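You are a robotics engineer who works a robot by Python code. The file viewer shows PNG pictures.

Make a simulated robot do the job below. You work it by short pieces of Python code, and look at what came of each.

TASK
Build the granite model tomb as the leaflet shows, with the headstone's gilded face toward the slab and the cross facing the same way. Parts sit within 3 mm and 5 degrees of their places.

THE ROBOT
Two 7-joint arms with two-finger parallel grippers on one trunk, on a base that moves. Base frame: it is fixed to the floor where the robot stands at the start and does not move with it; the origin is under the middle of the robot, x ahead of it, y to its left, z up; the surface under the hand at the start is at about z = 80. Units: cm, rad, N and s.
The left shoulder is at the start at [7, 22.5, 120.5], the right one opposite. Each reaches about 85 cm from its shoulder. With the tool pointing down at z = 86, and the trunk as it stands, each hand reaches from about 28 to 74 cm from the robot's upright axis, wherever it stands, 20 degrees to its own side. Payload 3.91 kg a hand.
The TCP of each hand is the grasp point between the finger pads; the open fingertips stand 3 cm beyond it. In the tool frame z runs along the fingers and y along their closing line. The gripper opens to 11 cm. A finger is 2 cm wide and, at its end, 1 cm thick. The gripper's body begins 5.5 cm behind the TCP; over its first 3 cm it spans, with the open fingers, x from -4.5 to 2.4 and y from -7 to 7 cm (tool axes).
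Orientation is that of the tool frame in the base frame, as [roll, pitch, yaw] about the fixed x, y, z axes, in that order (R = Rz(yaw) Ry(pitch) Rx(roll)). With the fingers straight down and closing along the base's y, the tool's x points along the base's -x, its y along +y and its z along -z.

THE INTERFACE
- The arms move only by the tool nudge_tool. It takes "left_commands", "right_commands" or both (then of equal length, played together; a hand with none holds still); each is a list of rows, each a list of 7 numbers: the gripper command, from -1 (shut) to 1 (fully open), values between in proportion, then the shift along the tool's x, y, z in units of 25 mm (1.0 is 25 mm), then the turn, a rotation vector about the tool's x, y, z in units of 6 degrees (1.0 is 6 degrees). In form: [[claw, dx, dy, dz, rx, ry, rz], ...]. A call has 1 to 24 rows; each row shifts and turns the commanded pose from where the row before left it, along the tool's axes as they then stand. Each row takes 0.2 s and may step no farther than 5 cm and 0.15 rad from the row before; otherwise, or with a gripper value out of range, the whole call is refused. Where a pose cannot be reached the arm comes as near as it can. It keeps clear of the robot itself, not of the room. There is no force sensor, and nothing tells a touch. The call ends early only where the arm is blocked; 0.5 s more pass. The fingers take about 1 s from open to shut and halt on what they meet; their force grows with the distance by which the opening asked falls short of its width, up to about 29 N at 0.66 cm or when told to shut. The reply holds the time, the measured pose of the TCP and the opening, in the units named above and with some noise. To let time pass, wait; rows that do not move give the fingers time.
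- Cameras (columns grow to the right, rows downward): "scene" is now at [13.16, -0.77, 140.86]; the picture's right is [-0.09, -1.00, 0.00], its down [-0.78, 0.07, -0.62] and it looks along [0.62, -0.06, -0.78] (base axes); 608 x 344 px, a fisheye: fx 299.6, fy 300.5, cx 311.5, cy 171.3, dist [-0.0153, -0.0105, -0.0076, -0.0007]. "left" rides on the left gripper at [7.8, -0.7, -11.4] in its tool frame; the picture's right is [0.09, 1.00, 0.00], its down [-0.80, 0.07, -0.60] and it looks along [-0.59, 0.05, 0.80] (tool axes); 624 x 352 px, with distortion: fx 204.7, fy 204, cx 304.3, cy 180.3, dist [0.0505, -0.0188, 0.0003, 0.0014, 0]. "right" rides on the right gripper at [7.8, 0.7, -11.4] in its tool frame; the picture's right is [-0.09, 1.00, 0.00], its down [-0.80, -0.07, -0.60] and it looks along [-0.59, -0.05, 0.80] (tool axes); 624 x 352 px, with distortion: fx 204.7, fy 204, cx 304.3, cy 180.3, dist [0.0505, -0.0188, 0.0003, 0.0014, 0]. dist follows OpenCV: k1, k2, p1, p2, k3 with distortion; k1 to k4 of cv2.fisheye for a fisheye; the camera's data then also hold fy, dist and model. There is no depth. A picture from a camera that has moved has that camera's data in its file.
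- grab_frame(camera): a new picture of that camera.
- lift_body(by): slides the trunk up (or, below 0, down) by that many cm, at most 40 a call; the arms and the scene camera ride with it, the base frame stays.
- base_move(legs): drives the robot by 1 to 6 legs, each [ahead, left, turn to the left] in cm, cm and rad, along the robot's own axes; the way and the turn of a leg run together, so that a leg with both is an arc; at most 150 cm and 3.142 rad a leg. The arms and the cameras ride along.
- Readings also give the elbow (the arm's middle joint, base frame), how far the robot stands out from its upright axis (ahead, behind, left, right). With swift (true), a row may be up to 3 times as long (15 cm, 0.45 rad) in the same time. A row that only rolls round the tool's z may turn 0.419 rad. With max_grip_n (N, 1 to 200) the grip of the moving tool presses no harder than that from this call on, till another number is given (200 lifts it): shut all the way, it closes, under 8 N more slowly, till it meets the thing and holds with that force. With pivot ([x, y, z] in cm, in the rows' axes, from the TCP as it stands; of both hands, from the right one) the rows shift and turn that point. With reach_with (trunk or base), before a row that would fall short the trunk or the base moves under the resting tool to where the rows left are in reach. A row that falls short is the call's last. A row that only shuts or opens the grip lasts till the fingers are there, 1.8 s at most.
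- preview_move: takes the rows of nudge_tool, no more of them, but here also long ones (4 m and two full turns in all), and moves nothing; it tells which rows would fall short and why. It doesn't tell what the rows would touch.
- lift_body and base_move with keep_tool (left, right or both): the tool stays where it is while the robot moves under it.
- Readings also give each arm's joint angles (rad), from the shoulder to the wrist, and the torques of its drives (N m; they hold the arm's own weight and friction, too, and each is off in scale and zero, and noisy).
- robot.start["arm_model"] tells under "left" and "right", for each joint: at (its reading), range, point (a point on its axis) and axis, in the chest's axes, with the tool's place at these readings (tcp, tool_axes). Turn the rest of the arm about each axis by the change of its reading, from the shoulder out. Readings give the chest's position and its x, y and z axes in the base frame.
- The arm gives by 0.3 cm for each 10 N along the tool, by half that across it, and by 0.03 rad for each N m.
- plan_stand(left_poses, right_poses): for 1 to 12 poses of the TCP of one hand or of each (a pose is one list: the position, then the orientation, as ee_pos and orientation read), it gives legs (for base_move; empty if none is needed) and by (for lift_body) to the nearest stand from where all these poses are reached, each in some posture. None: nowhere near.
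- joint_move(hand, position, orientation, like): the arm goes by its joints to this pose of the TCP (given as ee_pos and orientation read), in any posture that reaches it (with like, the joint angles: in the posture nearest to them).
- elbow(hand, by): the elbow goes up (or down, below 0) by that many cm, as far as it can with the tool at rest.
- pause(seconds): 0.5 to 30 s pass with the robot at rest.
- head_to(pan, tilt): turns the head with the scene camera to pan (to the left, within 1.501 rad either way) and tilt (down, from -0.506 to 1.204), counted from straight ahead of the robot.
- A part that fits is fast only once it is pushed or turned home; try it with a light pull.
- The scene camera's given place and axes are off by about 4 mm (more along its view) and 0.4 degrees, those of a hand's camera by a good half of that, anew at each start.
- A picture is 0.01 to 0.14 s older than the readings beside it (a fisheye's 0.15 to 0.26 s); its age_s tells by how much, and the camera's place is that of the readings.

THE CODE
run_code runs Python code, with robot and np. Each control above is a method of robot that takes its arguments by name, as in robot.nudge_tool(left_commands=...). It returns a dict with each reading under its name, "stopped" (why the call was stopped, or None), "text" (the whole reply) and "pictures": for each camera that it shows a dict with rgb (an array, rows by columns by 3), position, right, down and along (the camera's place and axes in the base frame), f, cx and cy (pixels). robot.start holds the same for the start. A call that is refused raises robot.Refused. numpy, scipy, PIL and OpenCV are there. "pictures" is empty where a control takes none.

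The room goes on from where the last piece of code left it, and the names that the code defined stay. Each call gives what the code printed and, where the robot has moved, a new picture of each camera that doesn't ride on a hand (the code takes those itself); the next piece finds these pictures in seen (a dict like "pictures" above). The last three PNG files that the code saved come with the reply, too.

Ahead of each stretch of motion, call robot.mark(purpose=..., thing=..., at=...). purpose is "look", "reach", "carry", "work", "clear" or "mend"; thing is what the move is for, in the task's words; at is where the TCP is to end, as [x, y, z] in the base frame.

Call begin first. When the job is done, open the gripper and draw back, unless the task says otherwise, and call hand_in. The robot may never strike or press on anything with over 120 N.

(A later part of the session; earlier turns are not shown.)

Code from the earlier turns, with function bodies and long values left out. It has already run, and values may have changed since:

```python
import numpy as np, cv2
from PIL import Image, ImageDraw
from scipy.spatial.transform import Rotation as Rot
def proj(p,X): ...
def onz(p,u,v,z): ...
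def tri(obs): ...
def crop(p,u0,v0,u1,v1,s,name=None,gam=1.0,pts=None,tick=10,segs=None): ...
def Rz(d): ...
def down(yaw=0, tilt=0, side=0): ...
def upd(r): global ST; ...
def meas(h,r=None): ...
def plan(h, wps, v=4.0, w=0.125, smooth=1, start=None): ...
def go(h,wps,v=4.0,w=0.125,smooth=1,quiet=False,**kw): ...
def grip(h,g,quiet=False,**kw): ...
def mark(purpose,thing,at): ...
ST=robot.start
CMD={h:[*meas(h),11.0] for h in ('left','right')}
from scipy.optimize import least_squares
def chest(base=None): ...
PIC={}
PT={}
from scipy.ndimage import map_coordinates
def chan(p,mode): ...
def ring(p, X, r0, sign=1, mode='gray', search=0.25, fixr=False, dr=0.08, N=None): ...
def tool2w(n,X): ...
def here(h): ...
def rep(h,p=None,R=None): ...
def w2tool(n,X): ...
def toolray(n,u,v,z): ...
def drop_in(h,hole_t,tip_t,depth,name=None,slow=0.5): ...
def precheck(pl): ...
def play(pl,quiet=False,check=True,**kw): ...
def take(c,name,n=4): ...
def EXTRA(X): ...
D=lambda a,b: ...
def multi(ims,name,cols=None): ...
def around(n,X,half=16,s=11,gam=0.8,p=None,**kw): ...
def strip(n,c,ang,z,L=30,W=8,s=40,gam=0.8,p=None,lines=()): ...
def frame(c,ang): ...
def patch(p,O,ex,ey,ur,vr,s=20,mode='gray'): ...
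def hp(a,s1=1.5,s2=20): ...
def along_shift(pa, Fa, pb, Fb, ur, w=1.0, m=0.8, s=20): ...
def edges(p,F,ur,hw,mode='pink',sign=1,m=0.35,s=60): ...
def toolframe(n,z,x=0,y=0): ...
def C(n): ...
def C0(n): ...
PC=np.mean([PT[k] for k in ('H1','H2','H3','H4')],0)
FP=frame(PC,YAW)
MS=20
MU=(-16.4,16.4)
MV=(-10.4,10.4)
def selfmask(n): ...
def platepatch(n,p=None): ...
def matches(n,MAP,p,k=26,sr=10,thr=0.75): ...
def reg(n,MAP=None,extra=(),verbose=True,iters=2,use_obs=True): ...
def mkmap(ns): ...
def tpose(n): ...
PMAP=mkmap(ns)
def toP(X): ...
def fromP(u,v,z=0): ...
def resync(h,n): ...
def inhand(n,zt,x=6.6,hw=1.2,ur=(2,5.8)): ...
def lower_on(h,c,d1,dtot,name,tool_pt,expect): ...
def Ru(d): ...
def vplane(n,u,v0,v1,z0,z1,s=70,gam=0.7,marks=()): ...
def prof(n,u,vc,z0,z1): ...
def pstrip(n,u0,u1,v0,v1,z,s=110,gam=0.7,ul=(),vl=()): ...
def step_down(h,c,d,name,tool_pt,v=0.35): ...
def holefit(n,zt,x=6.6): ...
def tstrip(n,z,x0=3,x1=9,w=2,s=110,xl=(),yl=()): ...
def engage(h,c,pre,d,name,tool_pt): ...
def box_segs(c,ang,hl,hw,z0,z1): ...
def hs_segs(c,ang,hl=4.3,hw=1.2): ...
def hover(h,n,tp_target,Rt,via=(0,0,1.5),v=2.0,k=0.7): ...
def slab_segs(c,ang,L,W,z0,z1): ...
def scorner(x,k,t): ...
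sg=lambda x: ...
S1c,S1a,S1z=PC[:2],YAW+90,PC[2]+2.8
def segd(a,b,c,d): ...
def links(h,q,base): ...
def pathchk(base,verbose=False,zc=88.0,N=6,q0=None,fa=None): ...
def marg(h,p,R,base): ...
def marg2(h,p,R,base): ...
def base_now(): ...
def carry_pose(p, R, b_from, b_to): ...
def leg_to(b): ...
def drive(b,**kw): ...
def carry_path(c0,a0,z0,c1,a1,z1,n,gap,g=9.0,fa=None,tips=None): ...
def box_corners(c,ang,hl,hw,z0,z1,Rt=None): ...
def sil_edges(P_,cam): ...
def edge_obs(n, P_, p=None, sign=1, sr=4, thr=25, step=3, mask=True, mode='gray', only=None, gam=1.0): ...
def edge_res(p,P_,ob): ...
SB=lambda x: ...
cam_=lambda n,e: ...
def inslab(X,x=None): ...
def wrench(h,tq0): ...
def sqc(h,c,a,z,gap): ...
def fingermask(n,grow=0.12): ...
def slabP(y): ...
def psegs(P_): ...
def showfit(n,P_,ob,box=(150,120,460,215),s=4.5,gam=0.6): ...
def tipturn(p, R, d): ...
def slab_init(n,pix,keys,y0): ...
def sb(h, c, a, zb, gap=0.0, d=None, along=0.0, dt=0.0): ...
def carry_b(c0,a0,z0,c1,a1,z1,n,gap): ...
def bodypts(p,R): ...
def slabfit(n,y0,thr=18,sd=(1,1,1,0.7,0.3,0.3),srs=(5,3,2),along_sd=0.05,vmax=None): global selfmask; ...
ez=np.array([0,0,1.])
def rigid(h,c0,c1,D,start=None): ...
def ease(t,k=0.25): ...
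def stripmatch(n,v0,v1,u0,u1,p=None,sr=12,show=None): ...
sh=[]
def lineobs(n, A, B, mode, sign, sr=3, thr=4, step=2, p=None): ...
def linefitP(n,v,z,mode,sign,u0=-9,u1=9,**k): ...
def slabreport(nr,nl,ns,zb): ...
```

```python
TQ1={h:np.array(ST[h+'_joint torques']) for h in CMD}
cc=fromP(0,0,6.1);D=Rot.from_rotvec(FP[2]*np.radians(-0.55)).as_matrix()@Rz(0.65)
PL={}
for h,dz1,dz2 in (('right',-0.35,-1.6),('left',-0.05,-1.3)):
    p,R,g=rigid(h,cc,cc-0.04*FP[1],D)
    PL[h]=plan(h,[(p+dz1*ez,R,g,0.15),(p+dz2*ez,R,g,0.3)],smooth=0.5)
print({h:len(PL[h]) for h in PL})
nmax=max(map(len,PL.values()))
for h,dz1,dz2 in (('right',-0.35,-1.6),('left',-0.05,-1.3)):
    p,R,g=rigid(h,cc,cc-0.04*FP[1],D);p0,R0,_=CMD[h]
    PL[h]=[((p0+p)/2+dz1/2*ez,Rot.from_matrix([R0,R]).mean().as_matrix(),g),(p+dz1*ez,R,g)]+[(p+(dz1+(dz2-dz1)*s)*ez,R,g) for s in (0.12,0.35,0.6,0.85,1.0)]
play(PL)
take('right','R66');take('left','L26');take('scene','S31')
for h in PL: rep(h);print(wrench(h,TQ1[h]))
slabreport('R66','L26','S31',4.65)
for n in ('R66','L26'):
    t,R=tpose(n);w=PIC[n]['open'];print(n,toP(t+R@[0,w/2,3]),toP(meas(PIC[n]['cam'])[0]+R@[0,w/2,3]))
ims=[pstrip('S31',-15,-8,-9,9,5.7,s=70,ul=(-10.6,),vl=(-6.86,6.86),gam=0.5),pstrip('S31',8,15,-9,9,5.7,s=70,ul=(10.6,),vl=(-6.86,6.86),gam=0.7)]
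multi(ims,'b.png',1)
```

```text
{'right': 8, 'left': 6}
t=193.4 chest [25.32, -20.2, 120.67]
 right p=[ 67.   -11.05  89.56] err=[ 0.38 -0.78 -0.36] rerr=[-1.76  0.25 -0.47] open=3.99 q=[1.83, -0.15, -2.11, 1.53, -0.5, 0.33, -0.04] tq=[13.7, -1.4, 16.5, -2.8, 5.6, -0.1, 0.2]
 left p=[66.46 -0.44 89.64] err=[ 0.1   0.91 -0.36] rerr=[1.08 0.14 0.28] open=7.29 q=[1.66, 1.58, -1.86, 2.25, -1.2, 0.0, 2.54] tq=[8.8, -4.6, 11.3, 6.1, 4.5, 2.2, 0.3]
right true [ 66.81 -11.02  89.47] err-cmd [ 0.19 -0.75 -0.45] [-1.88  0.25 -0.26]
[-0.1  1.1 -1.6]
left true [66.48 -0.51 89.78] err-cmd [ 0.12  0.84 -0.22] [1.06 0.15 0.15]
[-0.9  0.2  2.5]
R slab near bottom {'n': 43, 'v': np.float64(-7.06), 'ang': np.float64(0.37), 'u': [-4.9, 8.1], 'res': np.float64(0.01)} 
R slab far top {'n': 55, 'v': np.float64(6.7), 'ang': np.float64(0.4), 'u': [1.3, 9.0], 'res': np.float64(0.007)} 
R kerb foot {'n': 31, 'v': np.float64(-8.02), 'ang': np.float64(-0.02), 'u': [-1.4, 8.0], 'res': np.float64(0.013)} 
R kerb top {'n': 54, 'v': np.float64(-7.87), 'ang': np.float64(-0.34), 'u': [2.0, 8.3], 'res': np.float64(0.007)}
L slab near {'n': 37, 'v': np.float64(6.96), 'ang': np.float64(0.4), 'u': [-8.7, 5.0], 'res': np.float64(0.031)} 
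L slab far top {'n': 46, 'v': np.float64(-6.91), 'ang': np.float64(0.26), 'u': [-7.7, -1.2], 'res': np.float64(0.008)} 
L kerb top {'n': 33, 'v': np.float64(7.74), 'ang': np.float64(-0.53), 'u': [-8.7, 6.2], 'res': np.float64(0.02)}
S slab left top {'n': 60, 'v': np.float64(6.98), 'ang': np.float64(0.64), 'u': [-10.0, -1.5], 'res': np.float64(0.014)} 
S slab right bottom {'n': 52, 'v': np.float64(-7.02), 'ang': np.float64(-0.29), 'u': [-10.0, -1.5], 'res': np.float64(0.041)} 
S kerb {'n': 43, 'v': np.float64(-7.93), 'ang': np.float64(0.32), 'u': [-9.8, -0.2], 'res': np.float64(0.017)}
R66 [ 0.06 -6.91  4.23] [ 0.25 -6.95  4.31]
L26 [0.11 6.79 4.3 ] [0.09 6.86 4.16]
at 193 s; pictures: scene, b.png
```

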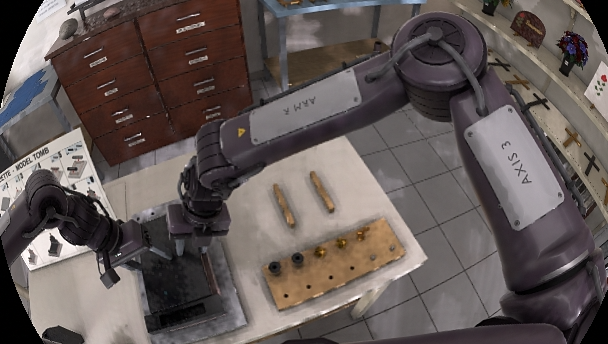

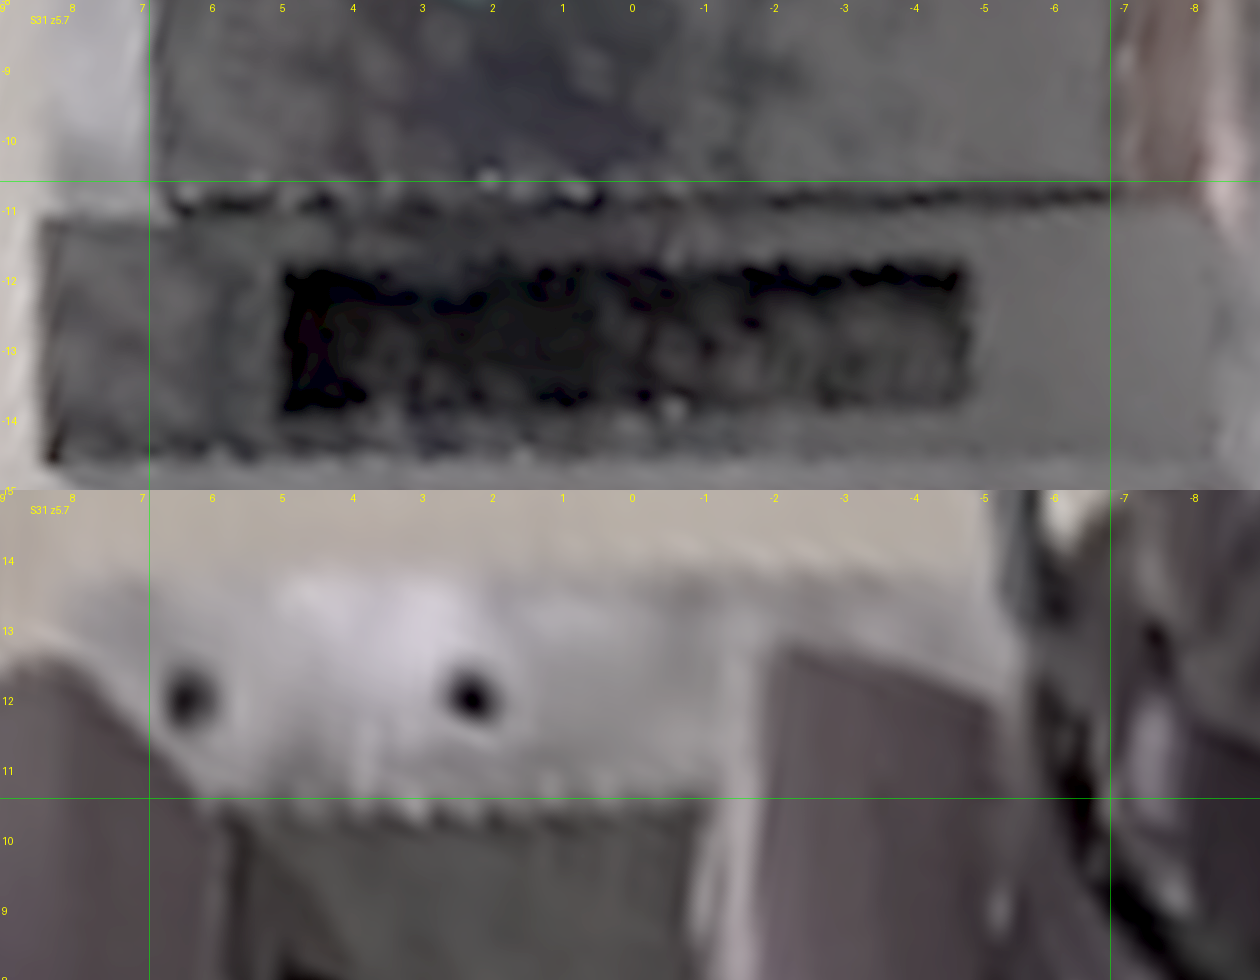

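```python
eu,ev=FP[1],FP[2]
PL={}
for h,s,d1,steps in (('right',-1,-0.95,[(0.25,-0.05),(0.5,-0.12),(0.7,-0.2),(0.85,-0.26),(0.95,-0.3),(1.05,-0.35),(1.15,-0.38),(1.27,-0.4),(1.4,-0.42),(1.52,-0.42),(1.65,-0.42)]),
                     ('left',1,-1.2,[(0.25,-0.04),(0.5,-0.1),(0.7,-0.15),(0.85,-0.2),(0.95,-0.24),(1.05,-0.27),(1.15,-0.29),(1.2,-0.29),(1.22,-0.29),(1.22,-0.29),(1.22,-0.29)])):
    p0,R,g=CMD[h];du=0.12 if h=='right' else 0.1
    PL[h]=[(p0+d1*k*ez,R,g) for k in (0.15,0.45,0.75,0.95)]+[(p0+d1*ez+s*a*ev+z*ez+du*min(a,1)*eu,R,g) for a,z in steps]
mark('carry','slab',PL['right'][-1][0])
play(PL)
take('right','R67');take('left','L27');take('scene','S32')
for h in PL: rep(h);print(wrench(h,TQ1[h]))
slabreport('R67','L27','S32',2.8)
for n in ('R67','L27'):
    t,R=tpose(n);w=PIC[n]['open'];print(n,toP(t+R@[0,w/2,3]),toP(meas(PIC[n]['cam'])[0]+R@[0,w/2,3]))
yP=np.r_[PC[:2],PC[2]+2.8,S1a,0,0]
multi([crop(C('R67'),130,0,440,230,2.6,gam=0.6,tick=50,segs=psegs(slabP(yP))),crop(C('L27'),130,0,440,230,2.6,gam=0.6,tick=50,segs=psegs(slabP(yP)))],'a.png',2)
ims=[pstrip('S32',-15,-8,-9,9,3.87,s=70,ul=(-10.6,),vl=(-6.86,6.86),gam=0.5),pstrip('S32',8,15,-9,9,3.87,s=70,ul=(10.6,),vl=(-6.86,6.86),gam=0.7)]
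multi(ims,'b.png',1)
```

```text
t=197.5 chest [25.17, -20.14, 120.77]
 right p=[ 66.96 -12.1   88.63] err=[ 0.16 -0.19  0.08] rerr=[-0.03  0.03 -0.17] open=3.73 q=[1.81, -0.12, -2.15, 1.55, -0.45, 0.32, -0.07] tq=[14.5, 3.5, 7.9, -2.5, 0.9, -0.1, 0.0]
 left p=[66.42 -0.14 88.57] err=[ 0.   -0.01  0.06] rerr=[-0.18  0.03 -0.08] open=7.02 q=[1.62, 1.6, -1.87, 2.22, -1.14, 0.0, 2.48] tq=[5.0, 0.2, 8.1, 2.1, 0.6, -0.0, 0.3]
right true [ 66.91 -12.07  88.48] err-cmd [ 0.12 -0.16 -0.07] [-0.16  0.07 -0.  ]
[ -1.1 -16.2  -4.4]
left true [66.48 -0.09 88.53] err-cmd [0.07 0.03 0.02] [-0.08 -0.   -0.02]
[-1.9 16.3 -3.7]
R slab near bottom {'n': 40, 'v': np.float64(-6.81), 'ang': np.float64(0.68), 'u': [-6.1, 8.4], 'res': np.float64(0.033)} 
R slab far top {'n': 54, 'v': np.float64(6.71), 'ang': np.float64(0.17), 'u': [1.4, 9.0], 'res': np.float64(0.004)} 
R kerb foot {'n': 12, 'v': np.float64(-7.87), 'ang': np.float64(-0.95), 'u': [0.5, 8.4], 'res': np.float64(0.11)} 
R kerb top {'n': 44, 'v': np.float64(-8.04), 'ang': np.float64(0.16), 'u': [2.0, 8.3], 'res': np.float64(0.014)}
L slab near {'n': 39, 'v': np.float64(6.97), 'ang': np.float64(0.67), 'u': [-8.7, 5.3], 'res': np.float64(0.05)} 
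L slab far top {'n': 51, 'v': np.float64(-6.8), 'ang': np.float64(0.55), 'u': [-7.7, -0.5], 'res': np.float64(0.006)} 
L kerb top {'n': 32, 'v': np.float64(7.8), 'ang': np.float64(-0.2), 'u': [-8.7, 5.3], 'res': np.float64(0.019)}
S slab left top {'n': 60, 'v': np.float64(7.04), 'ang': np.float64(0.04), 'u': [-10.0, -1.5], 'res': np.float64(0.01)} 
S slab right bottom {'n': 48, 'v': np.float64(-6.61), 'ang': np.float64(-0.79), 'u': [-9.8, -2.7], 'res': np.float64(0.013)} 
S kerb {'n': 52, 'v': np.float64(-7.84), 'ang': np.float64(0.9), 'u': [-9.7, -0.0], 'res': np.float64(0.019)}
R67 [ 0.14 -7.75  3.28] [ 0.19 -7.77  3.43]
L27 [0.14 7.   3.03] [0.07 6.96 3.07]
at 198 s; pictures: scene, a.png, b.png
```

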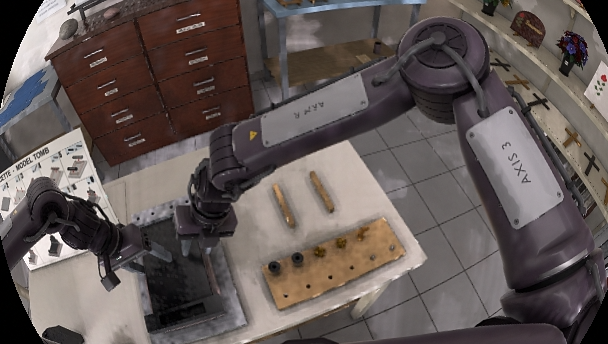

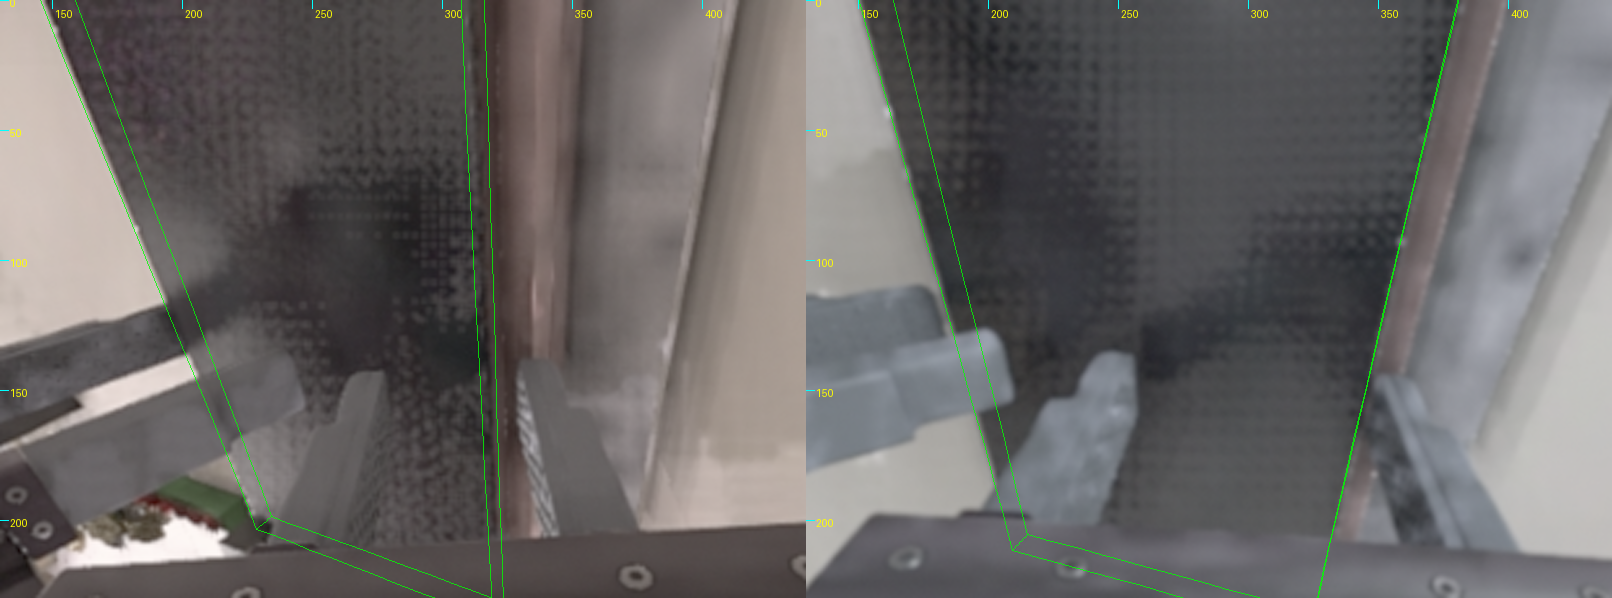

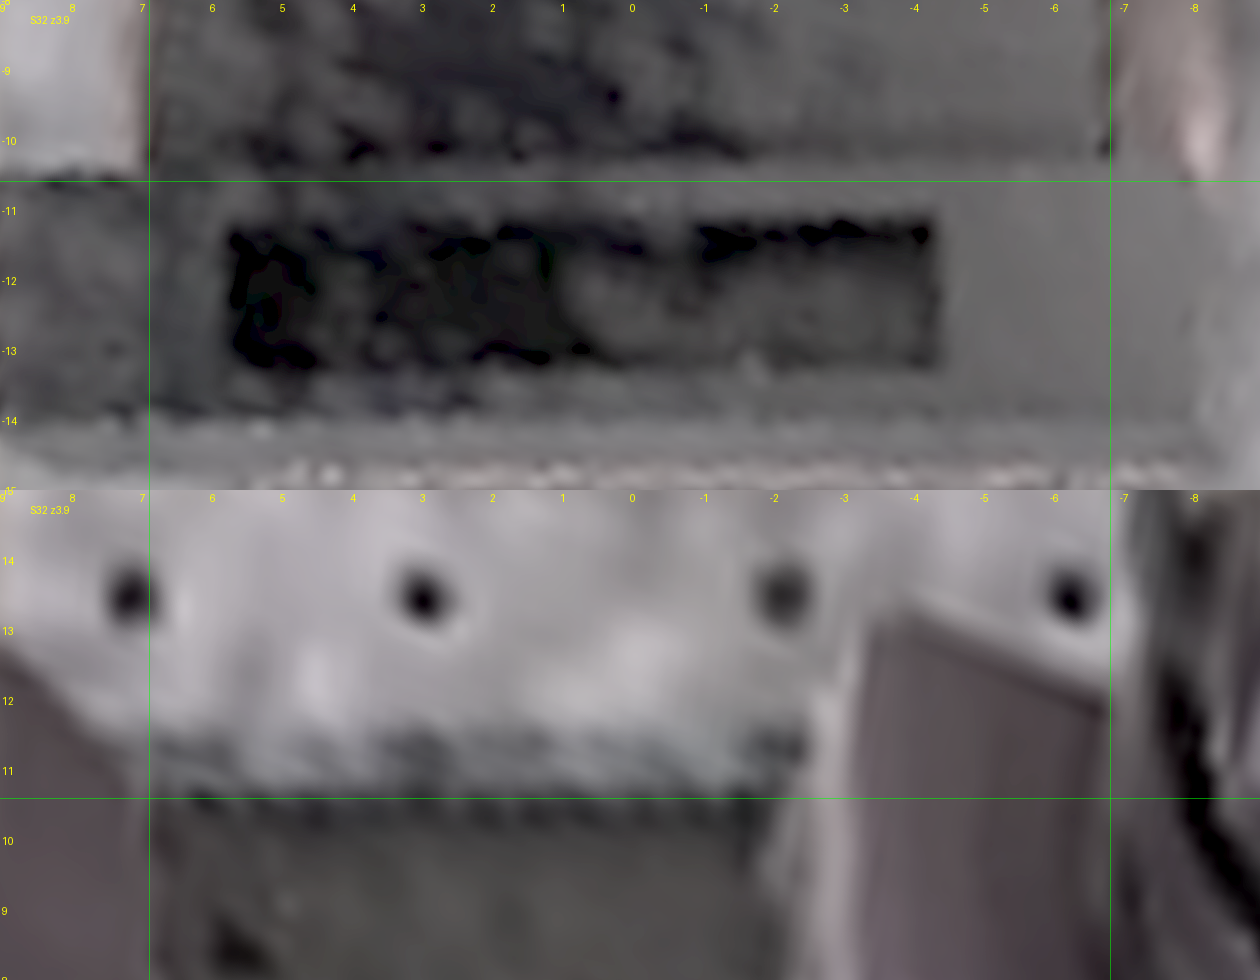

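```python
DW={'d1':np.array([53.7,-45.5,83.0]),'d2':np.array([53.9,-50.5,83.0])}
ims=[];lab=[]
for k in DW:
    for n in PIC:
        if n[0]=='R' and n not in('R0','R1') and not n.endswith('r'):
            uv=proj(C(n),DW[k]);d=np.linalg.norm(C(n)['position']-DW[k])
            if 12<uv[0]<612 and 12<uv[1]<340 and d<45 and fingermask(n)[int(uv[1]),int(uv[0])]: lab.append((k,n,round(d),uv.round()))
print(lab)
```

```text
[('d1', 'R13', 16, array([196.,  16.])), ('d1', 'R17', 15, array([262.,  95.])), ('d1', 'R29', 44, array([587., 212.])), ('d1', 'R30', 43, array([604., 226.])), ('d2', 'R17', 16, array([198.,  18.]))]
at 198 s; pictures: none, as the robot has not moved
```

```python
ims=[around(n,DW[k],half=24,s=8,pts=[DW[k],np.r_[DW[k][:2],81.7]]) for k,n in (('d1','R13'),('d1','R17'),('d2','R17'),('d1','R29'))]
ims+=[around(n,DW['d1']+[0,-2.5,0],half=24,s=8,pts=[DW['d1'],DW['d2']]) for n in ('S21','S25','S32','S0')]
multi(ims,'a.png',4)
print({k:PT[k].round(2) for k in PT})
```

```text
{'H1': array([53.69,  1.62, 81.67]), 'H2': array([ 54.17, -11.57,  81.67]), 'H3': array([78.9 ,  2.52, 81.68]), 'H4': array([ 79.37, -10.67,  81.67]), 'G1': array([ 88.73, -18.4 ,  82.23]), 'G2': array([ 88.57, -22.51,  82.23]), 'G4': array([ 88.29, -31.58,  82.22]), 'B1a': array([88.92,  4.77, 82.82]), 'B1b': array([89.37, -8.42, 82.83]), 'A1a': array([68.55, 44.52, 81.44]), 'A1b': array([69.31, 19.3 , 81.45]), 'B2a': array([ 65.63, -53.14,  82.82]), 'B2b': array([ 78.83, -53.1 ,  82.83]), 'V1': array([ 58.54, -25.32,  85.1 ]), 'V2': array([ 58.71, -30.33,  85.1 ]), 'HS': array([52.67, 31.83, 91.64]), 'G3': array([ 88.4 , -27.51,  82.23]), 'A2a': array([95.28, -9.03, 81.43]), 'A2b': array([ 96.19, -34.23,  81.44]), 'P1': array([ 53.05, -25.59,  85.43]), 'P2': array([ 53.23, -30.59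,  85.43]), 'P3': array([ 53.37, -35.59,  85.59])}
at 198 s; pictures: a.png
```

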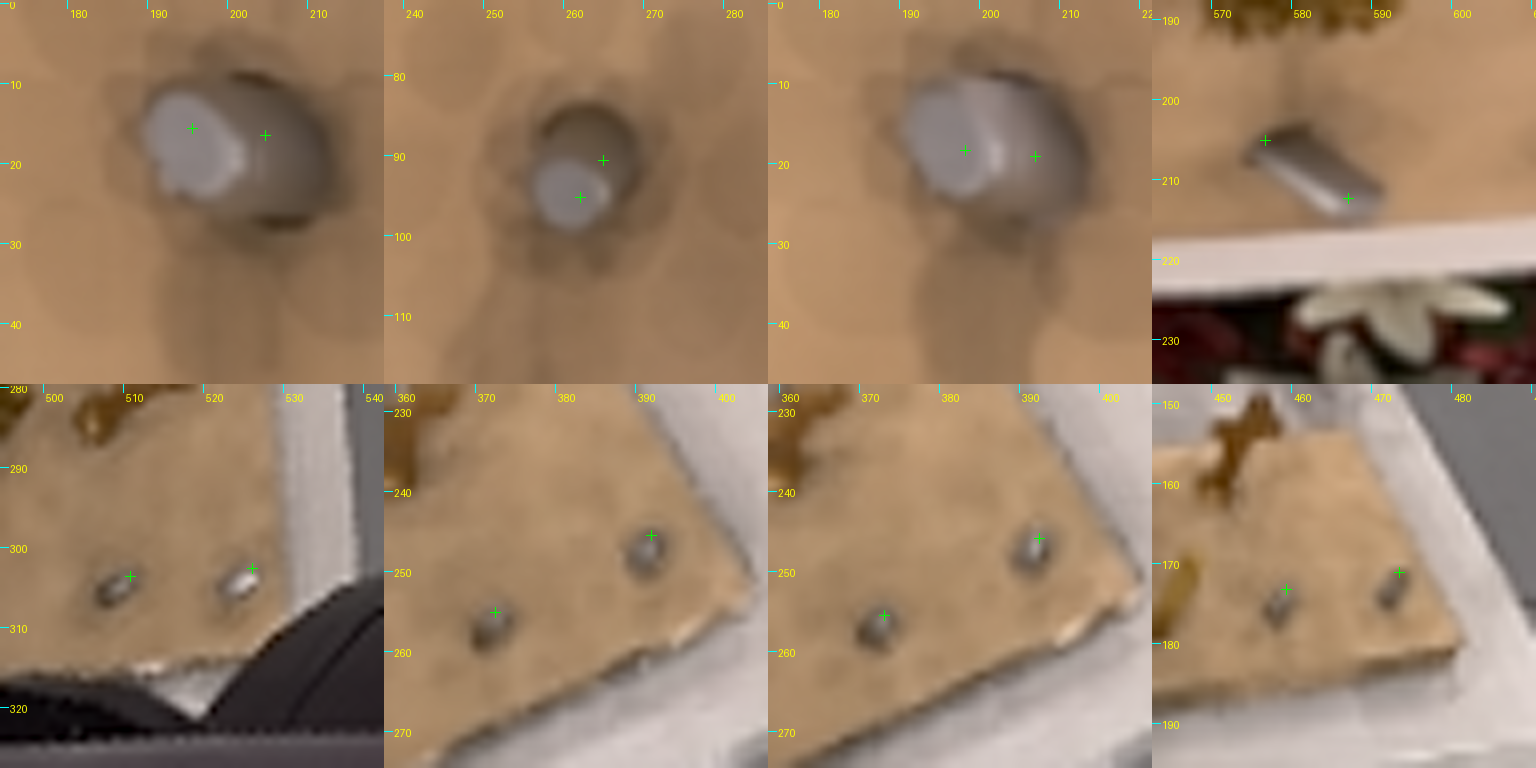

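```python
print(tri([(C('R13'),195.6,17.5),(C('R17'),261,94.8),(C('R29'),588,212.3)]),tri([(C('R13'),204.3,18.5),(C('R17'),263,89.5),(C('R29'),578,206)]))
print(onz(C('R17'),196.8,17.3,83.1),onz(C('R17'),205.5,18.5,81.65),onz(C('R17'),261,94.8,83.1))
ZP=PC[2]+5.0
T={'Rd2':('right',[53.85,-50.55,86],down(60),0),'Rd2up':('right',[53.85,-50.55,91],down(60),0),'Rdp':('right',fromP(12.6,2.5,9.5),down(60),0),
 'Lhs':('left',[52.67,31.83,91],down(-61.5),0),'Lhsp':('left',fromP(12.6,0,18),down(-268),0),
 'Rcr':('right',[59.2,-45.4,89.5],down(92),0),'Rcrp':('right',fromP(12.6,0,26.5),down(92),0),
 'Rvp':('right',fromP(12.6,-7.6,11),down(92,25),0),'Lv':('left',[58.5,-24.3,86.5],down(-88,25),0),'Lvp':('left',fromP(12.6,7.6,11),down(-88,25),0),'Lb':('left',[58.9,-34.4,86.5],down(-88,25),0),
 'Lf':('left',[49.6,16,84],down(-88),0),'Lfp':('left',fromP(-12.6,0,9),down(-88),0)}
print(list(T))
for b in [(24.7,-20.3,-16,121),(24.5,-14,0,121),(24.5,-10,0,121),(24.5,-6,0,121),(24.5,-14,8,121),(24.5,-10,8,121),(24.5,-6,8,121),(24.5,-10,4,127),(24.5,-10,4,133)]:
    print(b,[int(100*marg(h,np.array(p,float),R,b)) for h,p,R,_ in T.values()])
```

```text
(array([ 53.75395018, -45.51199314,  83.02664805]), [0.068, 0.055, 0.025]) (array([ 53.73271743, -45.53185569,  81.82687738]), [0.11, 0.115, 0.046])
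[ 53.89757743 -50.54898416  83.1       ] [ 53.96716164 -50.58428607  81.65      ] [ 53.71422776 -45.57158218  83.1       ]
['Rd2', 'Rd2up', 'Rdp', 'Lhs', 'Lhsp', 'Rcr', 'Rcrp', 'Rvp', 'Lv', 'Lvp', 'Lb', 'Lf', 'Lfp']
(24.7, -20.3, -16, 121) [30, 20, 0, 20, 20, 30, 0, 2, 20, 30, 30, 14, 0]
(24.5, -14, 0, 121) [20, 14, 0, 30, 30, 20, 2, 30, 30, 30, 30, 8, 14]
(24.5, -10, 0, 121) [30, 20, 8, 20, 30, 14, 14, 30, 30, 30, 20, 8, 20]
(24.5, -6, 0, 121) [30, 30, 20, 14, 30, 8, 30, 30, 30, 30, 8, 8, 30]
(24.5, -14, 8, 121) [20, 8, 20, 30, 30, 8, 20, 30, 30, 30, 20, 14, 20]
(24.5, -10, 8, 121) [20, 20, 30, 2, 30, 20, 30, 30, 30, 30, 2, 14, 30]
(24.5, -6, 8, 121) [30, 30, 30, 8, 20, 30, 30, 30, 20, 30, 0, 14, 30]
(24.5, -10, 4, 127) [30, 30, 20, 30, 30, 20, 30, 30, 30, 30, 14, 20, 30]
(24.5, -10, 4, 133) [30, 30, 14, 30, 30, 30, 30, 30, 30, 30, 14, 30, 30]
at 198 s; pictures: none, as the robot has not moved
```

```python
DW={'d1':np.array([53.73,-45.55,83.05]),'d2':np.array([53.90,-50.56,83.05])}
l0,Rl0,_=CMD['left'];r0,Rr0,_=CMD['right']
hov=np.r_[DW['d1'][:2],87.3]
PL={'right':plan('right',[(r0-0.4*ev+1.8*ez,None,None,1.2),([65.5,-17,92.5],down(165,0,18),3.4,3),([55.5,-41,93],down(78),2.6,3),(hov+[0,0,2.5],down(60),2.6,2.5),(hov,None,2.6,1.5)],w=0.14),
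    'left':plan('left',[(l0+0.7*ev+1.6*ez,None,None,1.2),([66.3,2.5,93.5],down(-8,0,8),6.5,1.6),([66,4.5,94],down(-135),5.0)],w=0.14)}
print({h:len(PL[h]) for h in PL},precheck(PL))
mark('clear','slab',r0-0.4*ev+1.8*ez)
mark('reach','steel dowel',hov)
play(PL)
take('right','R68');take('left','L28');take('scene','S33')
rep('right',hov,down(60))
multi([crop(C('R68'),220,60,400,220,4.5,gam=0.8,pts=[DW['d1'],np.r_[DW['d1'][:2],81.65]]),crop(C('S33'),110,180,270,344,4.4,gam=0.6)],'a.png')
```

```text
{'right': 22, 'left': 22} left hand would fall short: row 14, 17, 20 (row 14: joint 3, 5 at its end (1 is at the shoulder); short by 0.3 cm and 0.07 rad; another posture of the arm reaches the last pose; with reach_with the robot looks for a place from which the rows are in reach) (of 22)
Traceback (most recent call last):
  File "code135", line 9, in <module>
    play(PL)
    ~~~~^^^^
Short: left hand would fall short: row 14, 17, 20 (row 14: joint 3, 5 at its end (1 is at the shoulder); short by 0.3 cm and 0.07 rad; another posture of the arm reaches the last pose; with reach_with the robot looks for a place from which the rows are in reach) (of 22)
at 198 s; pictures: scene
```

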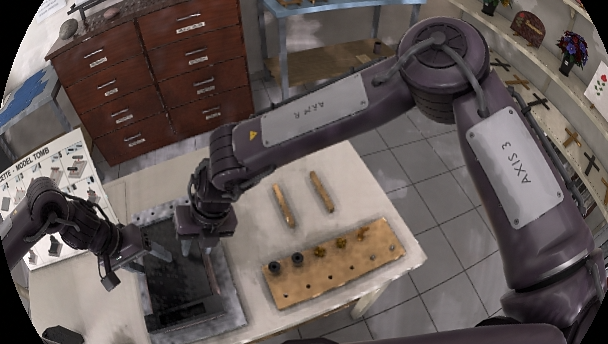

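```python
for pk in ([67,2.5,91.5],[68,1.5,91.0],[69,0,91]):
    PL['left']=plan('left',[(l0+0.7*ev+1.4*ez,None,None,1.2),([66.6,1.8,91.5],down(-8,0,12),6.5,0.8),(pk,down(-135),5.0)],w=0.14)
    t=precheck(PL);print(pk,t)
    if t is None: break
if t is None:
    mark('reach','steel dowel',hov)
    play(PL)
    take('right','R68');take('left','L28');take('scene','S33')
    rep('right',hov,down(60))
    multi([crop(C('R68'),220,60,400,220,4.5,gam=0.8,pts=[DW['d1'],np.r_[DW['d1'][:2],81.65]]),crop(C('S33'),110,180,270,344,4.4,gam=0.6)],'a.png')
```

```text
[67, 2.5, 91.5] None
t=202.2 chest [25.11, -20.38, 120.78]
 right p=[ 53.86 -45.7   87.16] err=[ 0.13 -0.15 -0.14] rerr=[0.01 0.02 0.02] open=2.54 q=[1.87, 0.74, -2.18, 2.22, -1.12, -0.07, 1.65] tq=[11.2, -0.3, 7.1, 0.2, -0.2, -0.1, 0.1]
 left p=[66.99  2.49 91.5 ] err=[-0.01 -0.01  0.  ] rerr=[0.11 0.02 0.03] open=5.12 q=[1.85, 1.44, -1.97, 2.22, -1.46, -0.05, 0.26] tq=[6.6, -2.5, 8.2, 1.5, 0.2, -0.3, 0.4]
right true [ 53.72 -45.51  87.06] err-cmd [-0.01  0.04 -0.24] [-0.05 -0.03  0.01] | to target [-0.01  0.04 -0.24] [-0.05 -0.03  0.01]
at 202 s; pictures: scene, a.png
```

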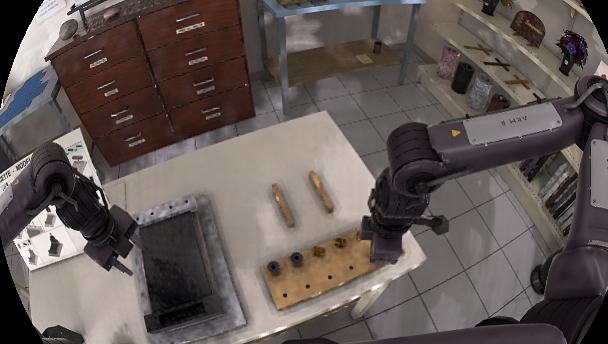

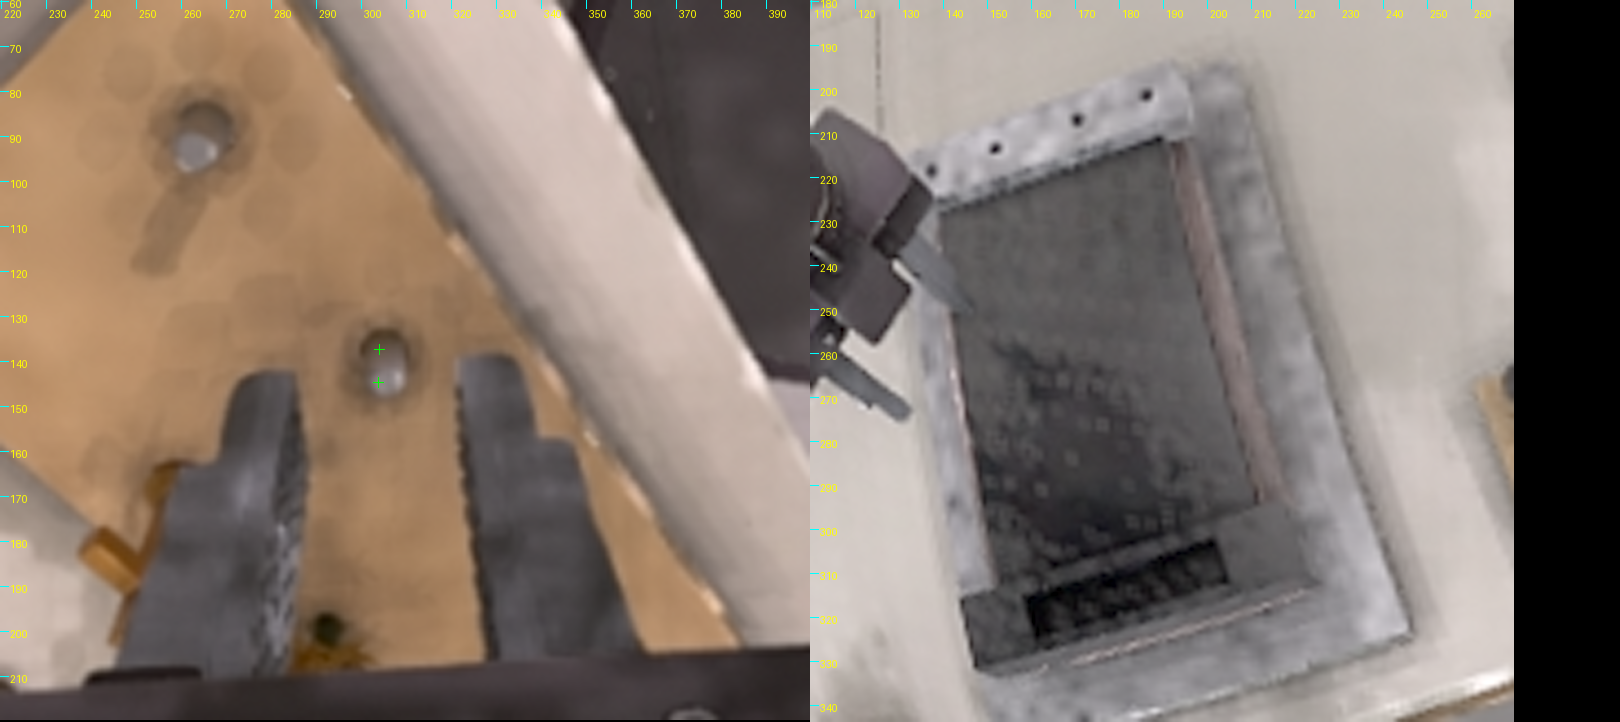

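```python
print(toolray('R68',304.8,143.6,4.05).round(2),toolray('R68',304.6,137.4,5.45).round(2),onz(C('R68'),263.2,93.4,83.05).round(2),onz(C('R68'),304.8,143.6,83.05).round(2))
tp=(toolray('R68',304.8,143.6,4.05)+toolray('R68',304.6,137.4,5.45))/2
p0,R,_=CMD['right'];d=R@np.array([tp[0],tp[1]+0.04,0])
go('right',[(p0+d+[0,0,-2.1],None,1.8,0.8)],quiet=True)
grip('right',0.0,quiet=True);print(ST['right_opening'])
take('right','R69');rep('right')
crop(C('R69'),270,115,340,185,11,'a.png',gam=0.8,tick=5,pts=[tool2w('R69',[0,0,3.35]),tool2w('R69',[0,0,1.95])])
```

```text
[0.09 0.06 4.05] [0.   0.04 5.45] [ 53.79 -50.4   83.05] [ 53.61 -45.57  83.05]
0.64
right true [ 53.61 -45.64  85.33] err-cmd [-0.01 -0.09  0.13] [-0.09  0.32  0.07]
at 205 s; pictures: scene, a.png
```

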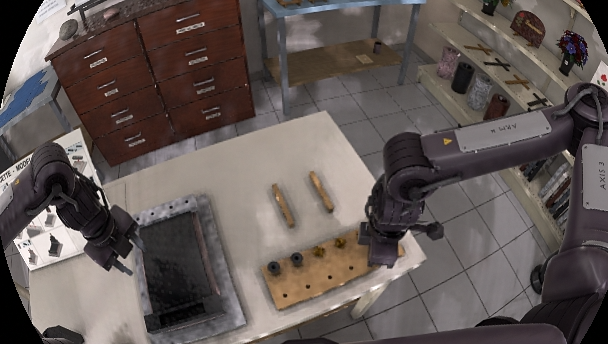

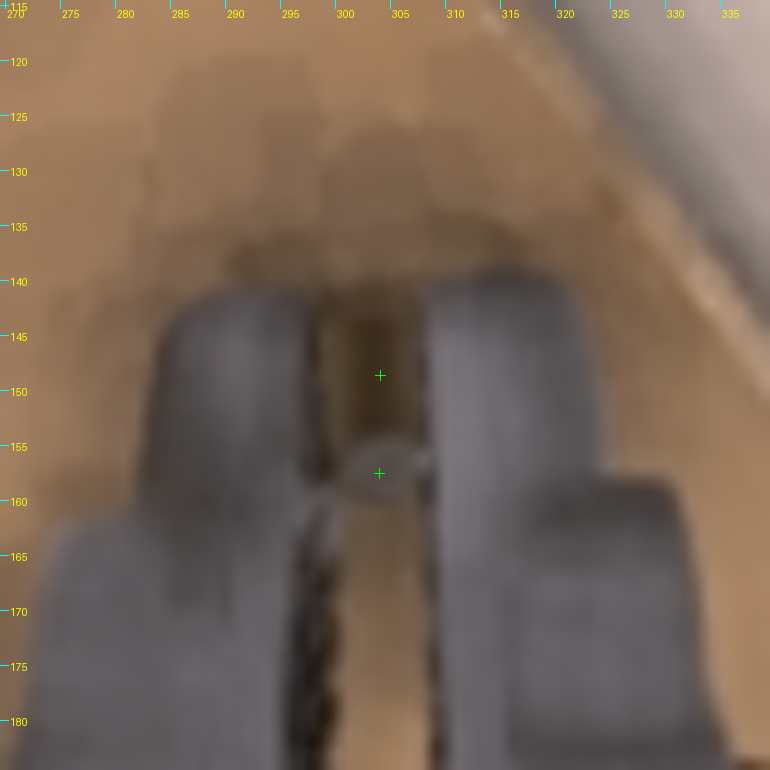

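```python
def lift(by,**kw):
    c0,_=chest();r=upd(robot.lift_body(by=by,**kw));c1,_=chest();print('lift',r['stopped'],(c1-c0).round(2))
    for h in CMD:
        if kw.get('keep_tool') not in (h,'both'): CMD[h][0]=CMD[h][0]+[0,0,by]
    return r
mark('carry','steel dowel',fromP(12.6,2.5,8.4))
lift(8.5);rep('right');rep('left')
r=drive((24.5,-10,4))
take('right','R70');take('left','L29');take('scene','S34')
multi([crop(C('R70'),0,0,624,250,2,gam=0.7,tick=50),crop(C('L29'),0,0,624,250,2,gam=0.7,tick=50)],'a.png',1)
crop(C('R70'),270,110,340,180,11,'b.png',gam=0.8,tick=5,pts=[tool2w('R70',[0,0,z]) for z in (2,3,4,5)])
```

```text
lift None [0.13 0.   7.95]
right true [ 53.64 -45.52  93.53] err-cmd [ 0.01  0.02 -0.17] [-0.1   0.27  0.04]
left true [ 67.2    2.67 100.11] err-cmd [0.2  0.17 0.11] [0.13 0.19 0.14]
[-1.34 10.27  0.35] None [24.77, -9.85, 0.07] [24.94, -9.58, 128.87]
left ride [ 56.38  26.2  100.12] cam [ 56.5   26.41 100.04] ee [ 56.44  26.46 100.07] [0.19 0.22 0.23]
right ride [ 60.29 -23.53  93.87] cam [ 60.33 -23.31  93.83] ee [ 60.28 -23.39  93.78] [-0.2   0.27  0.  ]
at 209 s; pictures: scene, a.png, b.png
```

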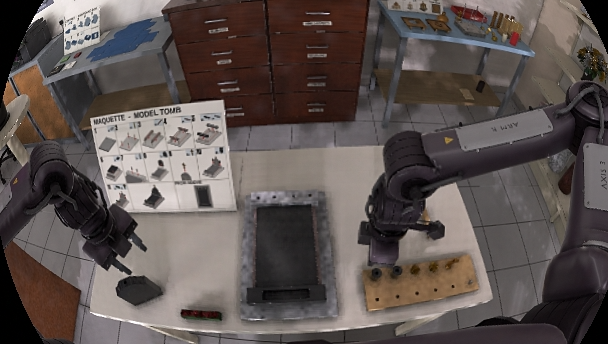

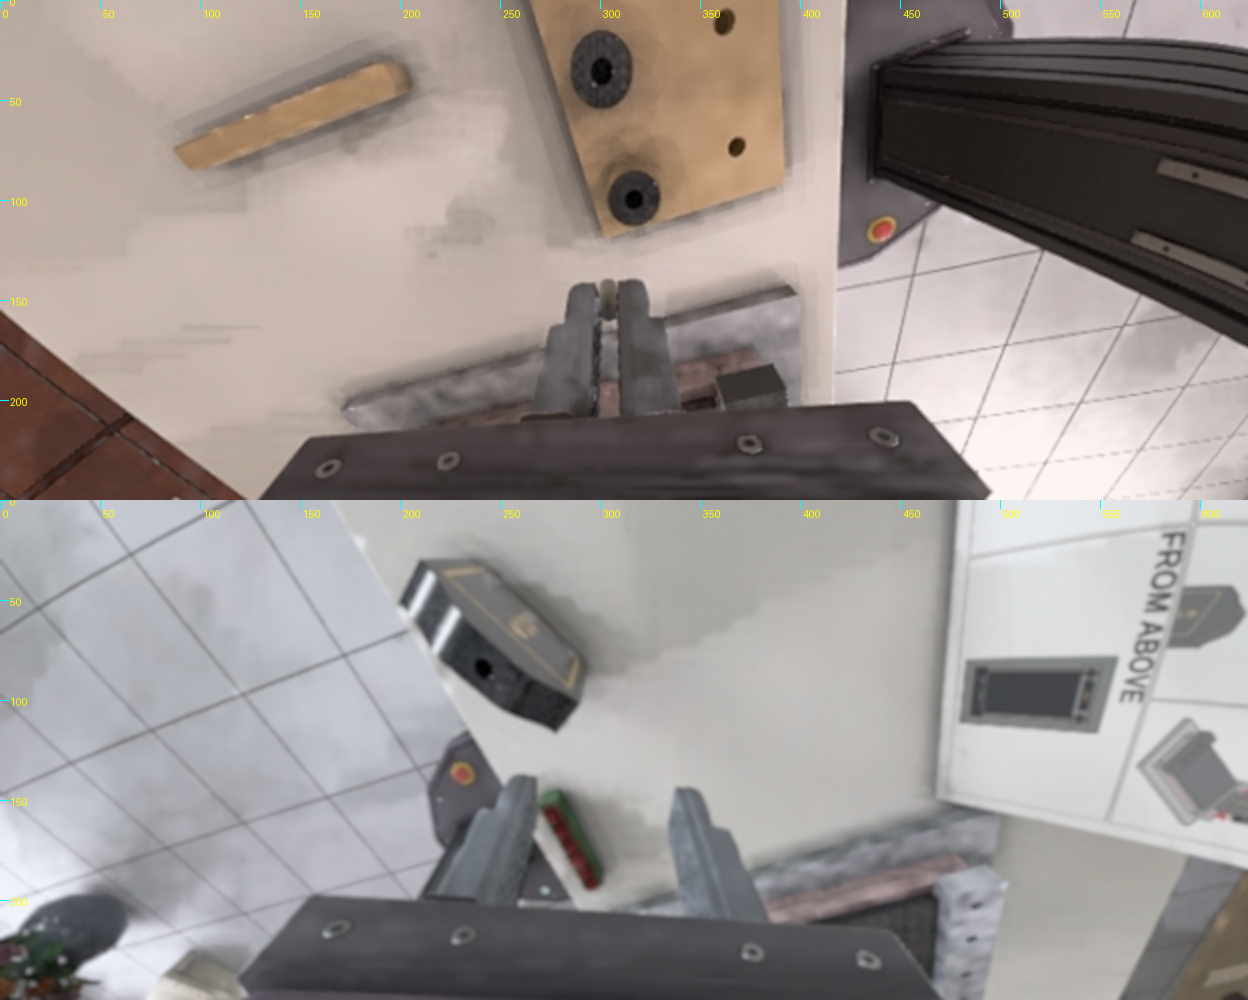

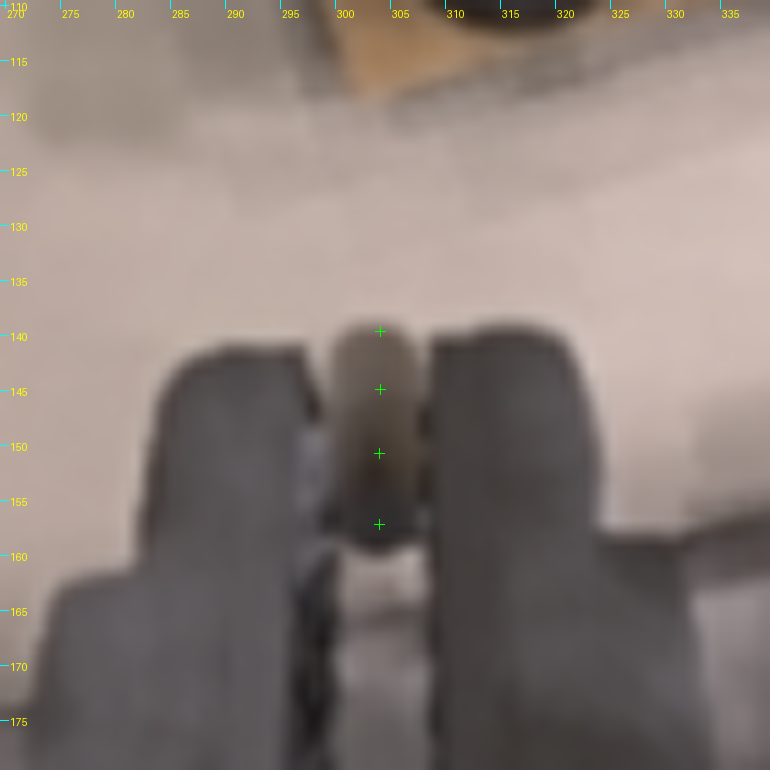

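```python
PH={v:fromP(12.58,v-0.09,5.0) for v in (-6.6,-2.5,2.5,6.6)}
RP2=down(80);tg=PH[2.5]+[0,0,5.3]
PL={'right':plan('right',[(tg+[-1.5,-1.5,1.6],RP2,None,3.5),(tg,RP2,None,1.2)])}
print(len(PL['right']))
mark('carry','steel dowel',tg-[0,0,1.9])
play(PL);take('right','R71');rep('right',tg,RP2)
crop(C('R71'),240,20,380,200,5,'a.png',gam=0.8,pts=list(PH.values()))
```

```text
12
t=211.4 chest [24.95, -9.51, 128.6]
 right p=[79.15 -1.71 91.91] err=[ 0.13 -0.05 -0.06] rerr=[ 0.12  0.01 -0.04] open=0.64 q=[1.62, -0.15, -2.13, 0.95, -1.11, 0.36, 1.42] tq=[17.9, 2.0, 5.5, -2.4, -0.1, -0.2, 0.1]
right true [79.05 -1.54 91.88] err-cmd [ 0.03  0.12 -0.09] [0.09 0.03 0.08] | to target [ 0.03  0.12 -0.09] [0.09 0.03 0.08]
at 211 s; pictures: scene, a.png
```

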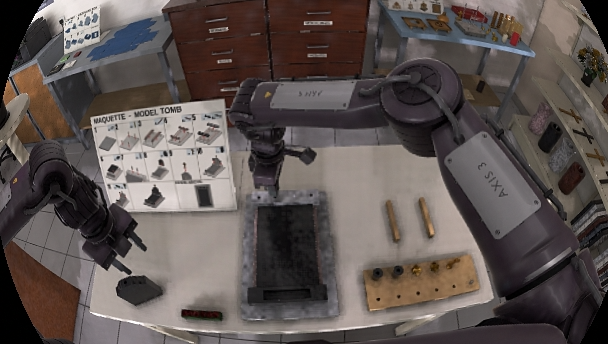

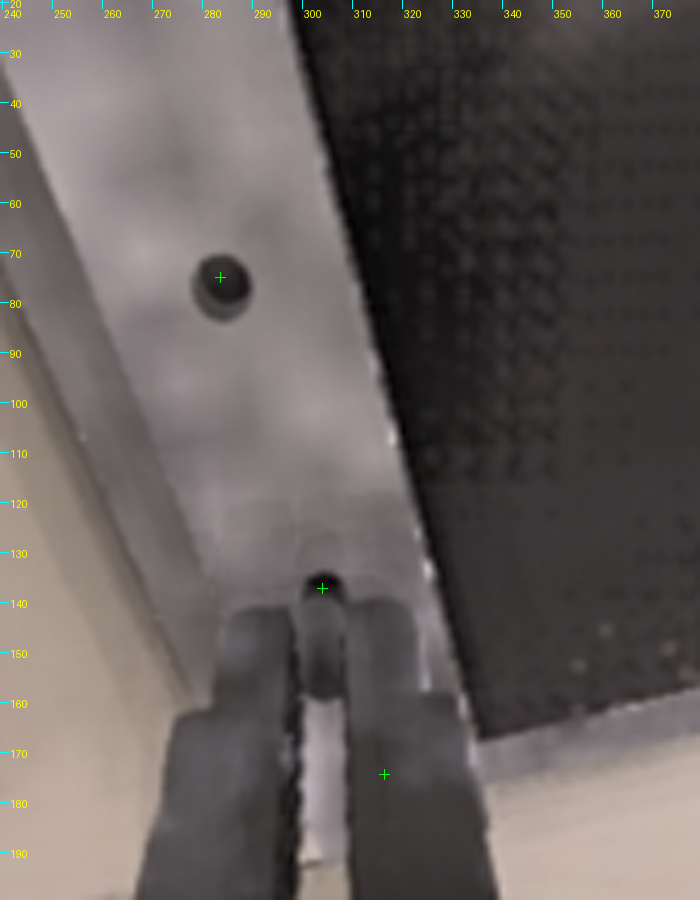

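```python
o=ring(C('R71'),PH[-2.5],0.42,search=0.3);print(o,toP(o[1]))
a=crop(C('R71'),292,126,318,166,20,gam=0.6,tick=2);b=crop(C('R71'),271,60,297,100,20,gam=0.6,tick=2);c=crop(C('R70'),292,126,318,166,20,gam=0.6,tick=2);multi([a,b,c],'a.png')
X=o[1]+5.0*ev;th=np.linspace(0,2*np.pi,37);rim=proj(C('R71'),X+o[2]*np.stack([np.cos(th),np.sin(th),0*th],1));print(proj(C('R71'),X),rim.min(0),rim.max(0),w2tool('R71',X).round(2))
```

```text
(array([283.90448151,  77.26546005]), array([79.22286532, -6.52257641, 86.66997314]), np.float64(0.43087445798631085), np.float64(7.399683475494385)) [12.61 -2.45  5.  ]
[304.21235664 138.74985317] [299.25134363 134.09527688] [309.17446908 143.26680321] [-0.01  0.    5.21]
at 211 s; pictures: a.png
```

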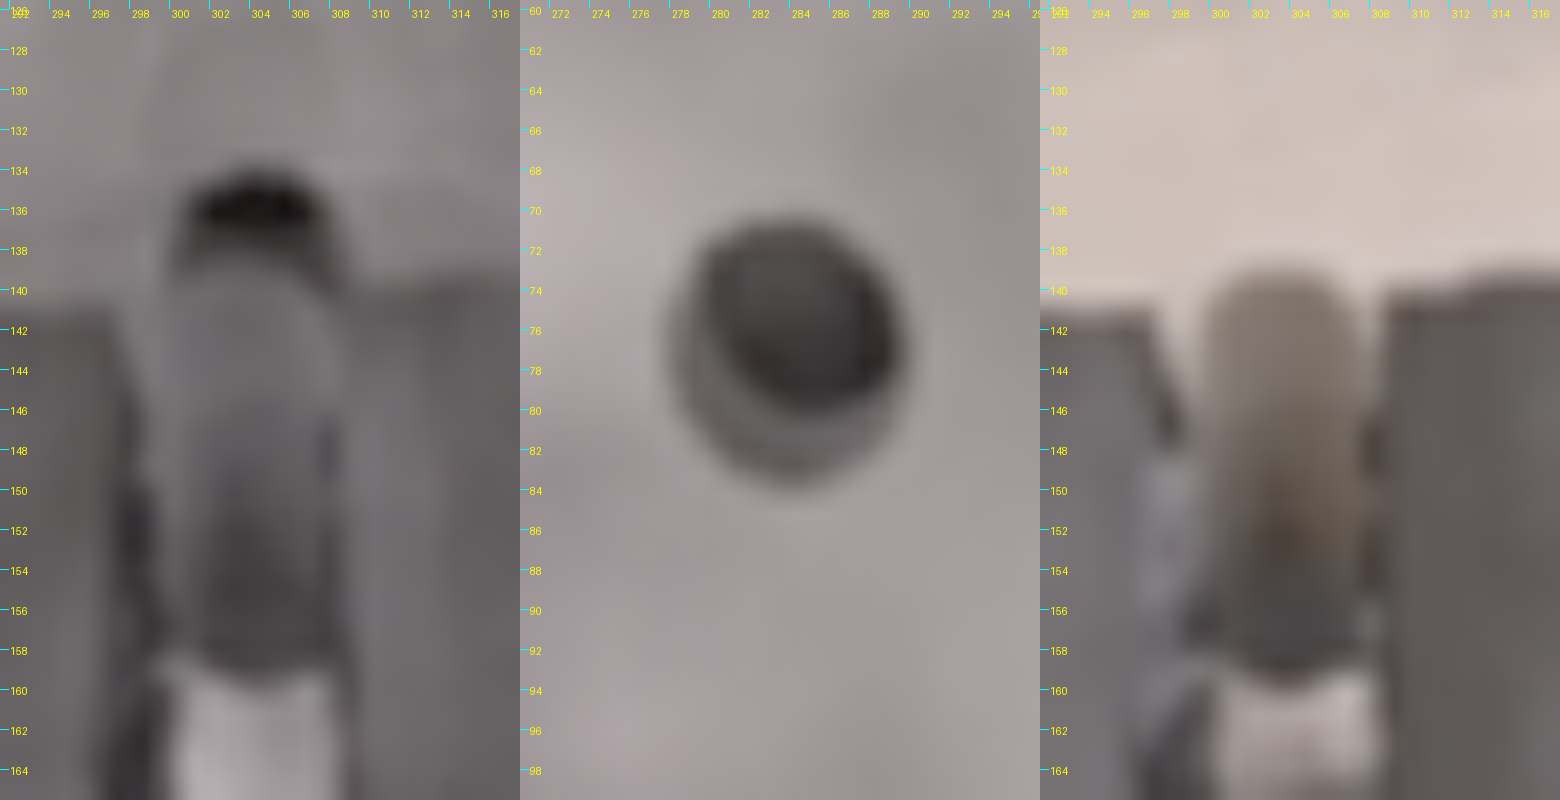

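```python
tipt=toolray('R71',303.7,141.8,4.65);print(tipt.round(2))
drop_in('right',[-0.01,0.0,5.21],tipt,1.12,'R72',slow=0.4)
o=ring(C('R72'),PH[-2.5],0.42,search=0.3);print(w2tool('R72',o[1]+5*ev).round(2))
crop(C('R72'),270,110,340,180,9,'a.png',gam=0.7,tick=5)
```

```text
[-0.03 -0.04  4.65]
err cam [0.08 0.07 0.04] err ee [ 0.07 -0.05  0.12] dtq [-0.9 -1.2 -0.2 -0.6  0.4 -0.1 -0.1] None
[-0.04  0.02  3.66]
at 213 s; pictures: scene, a.png
```

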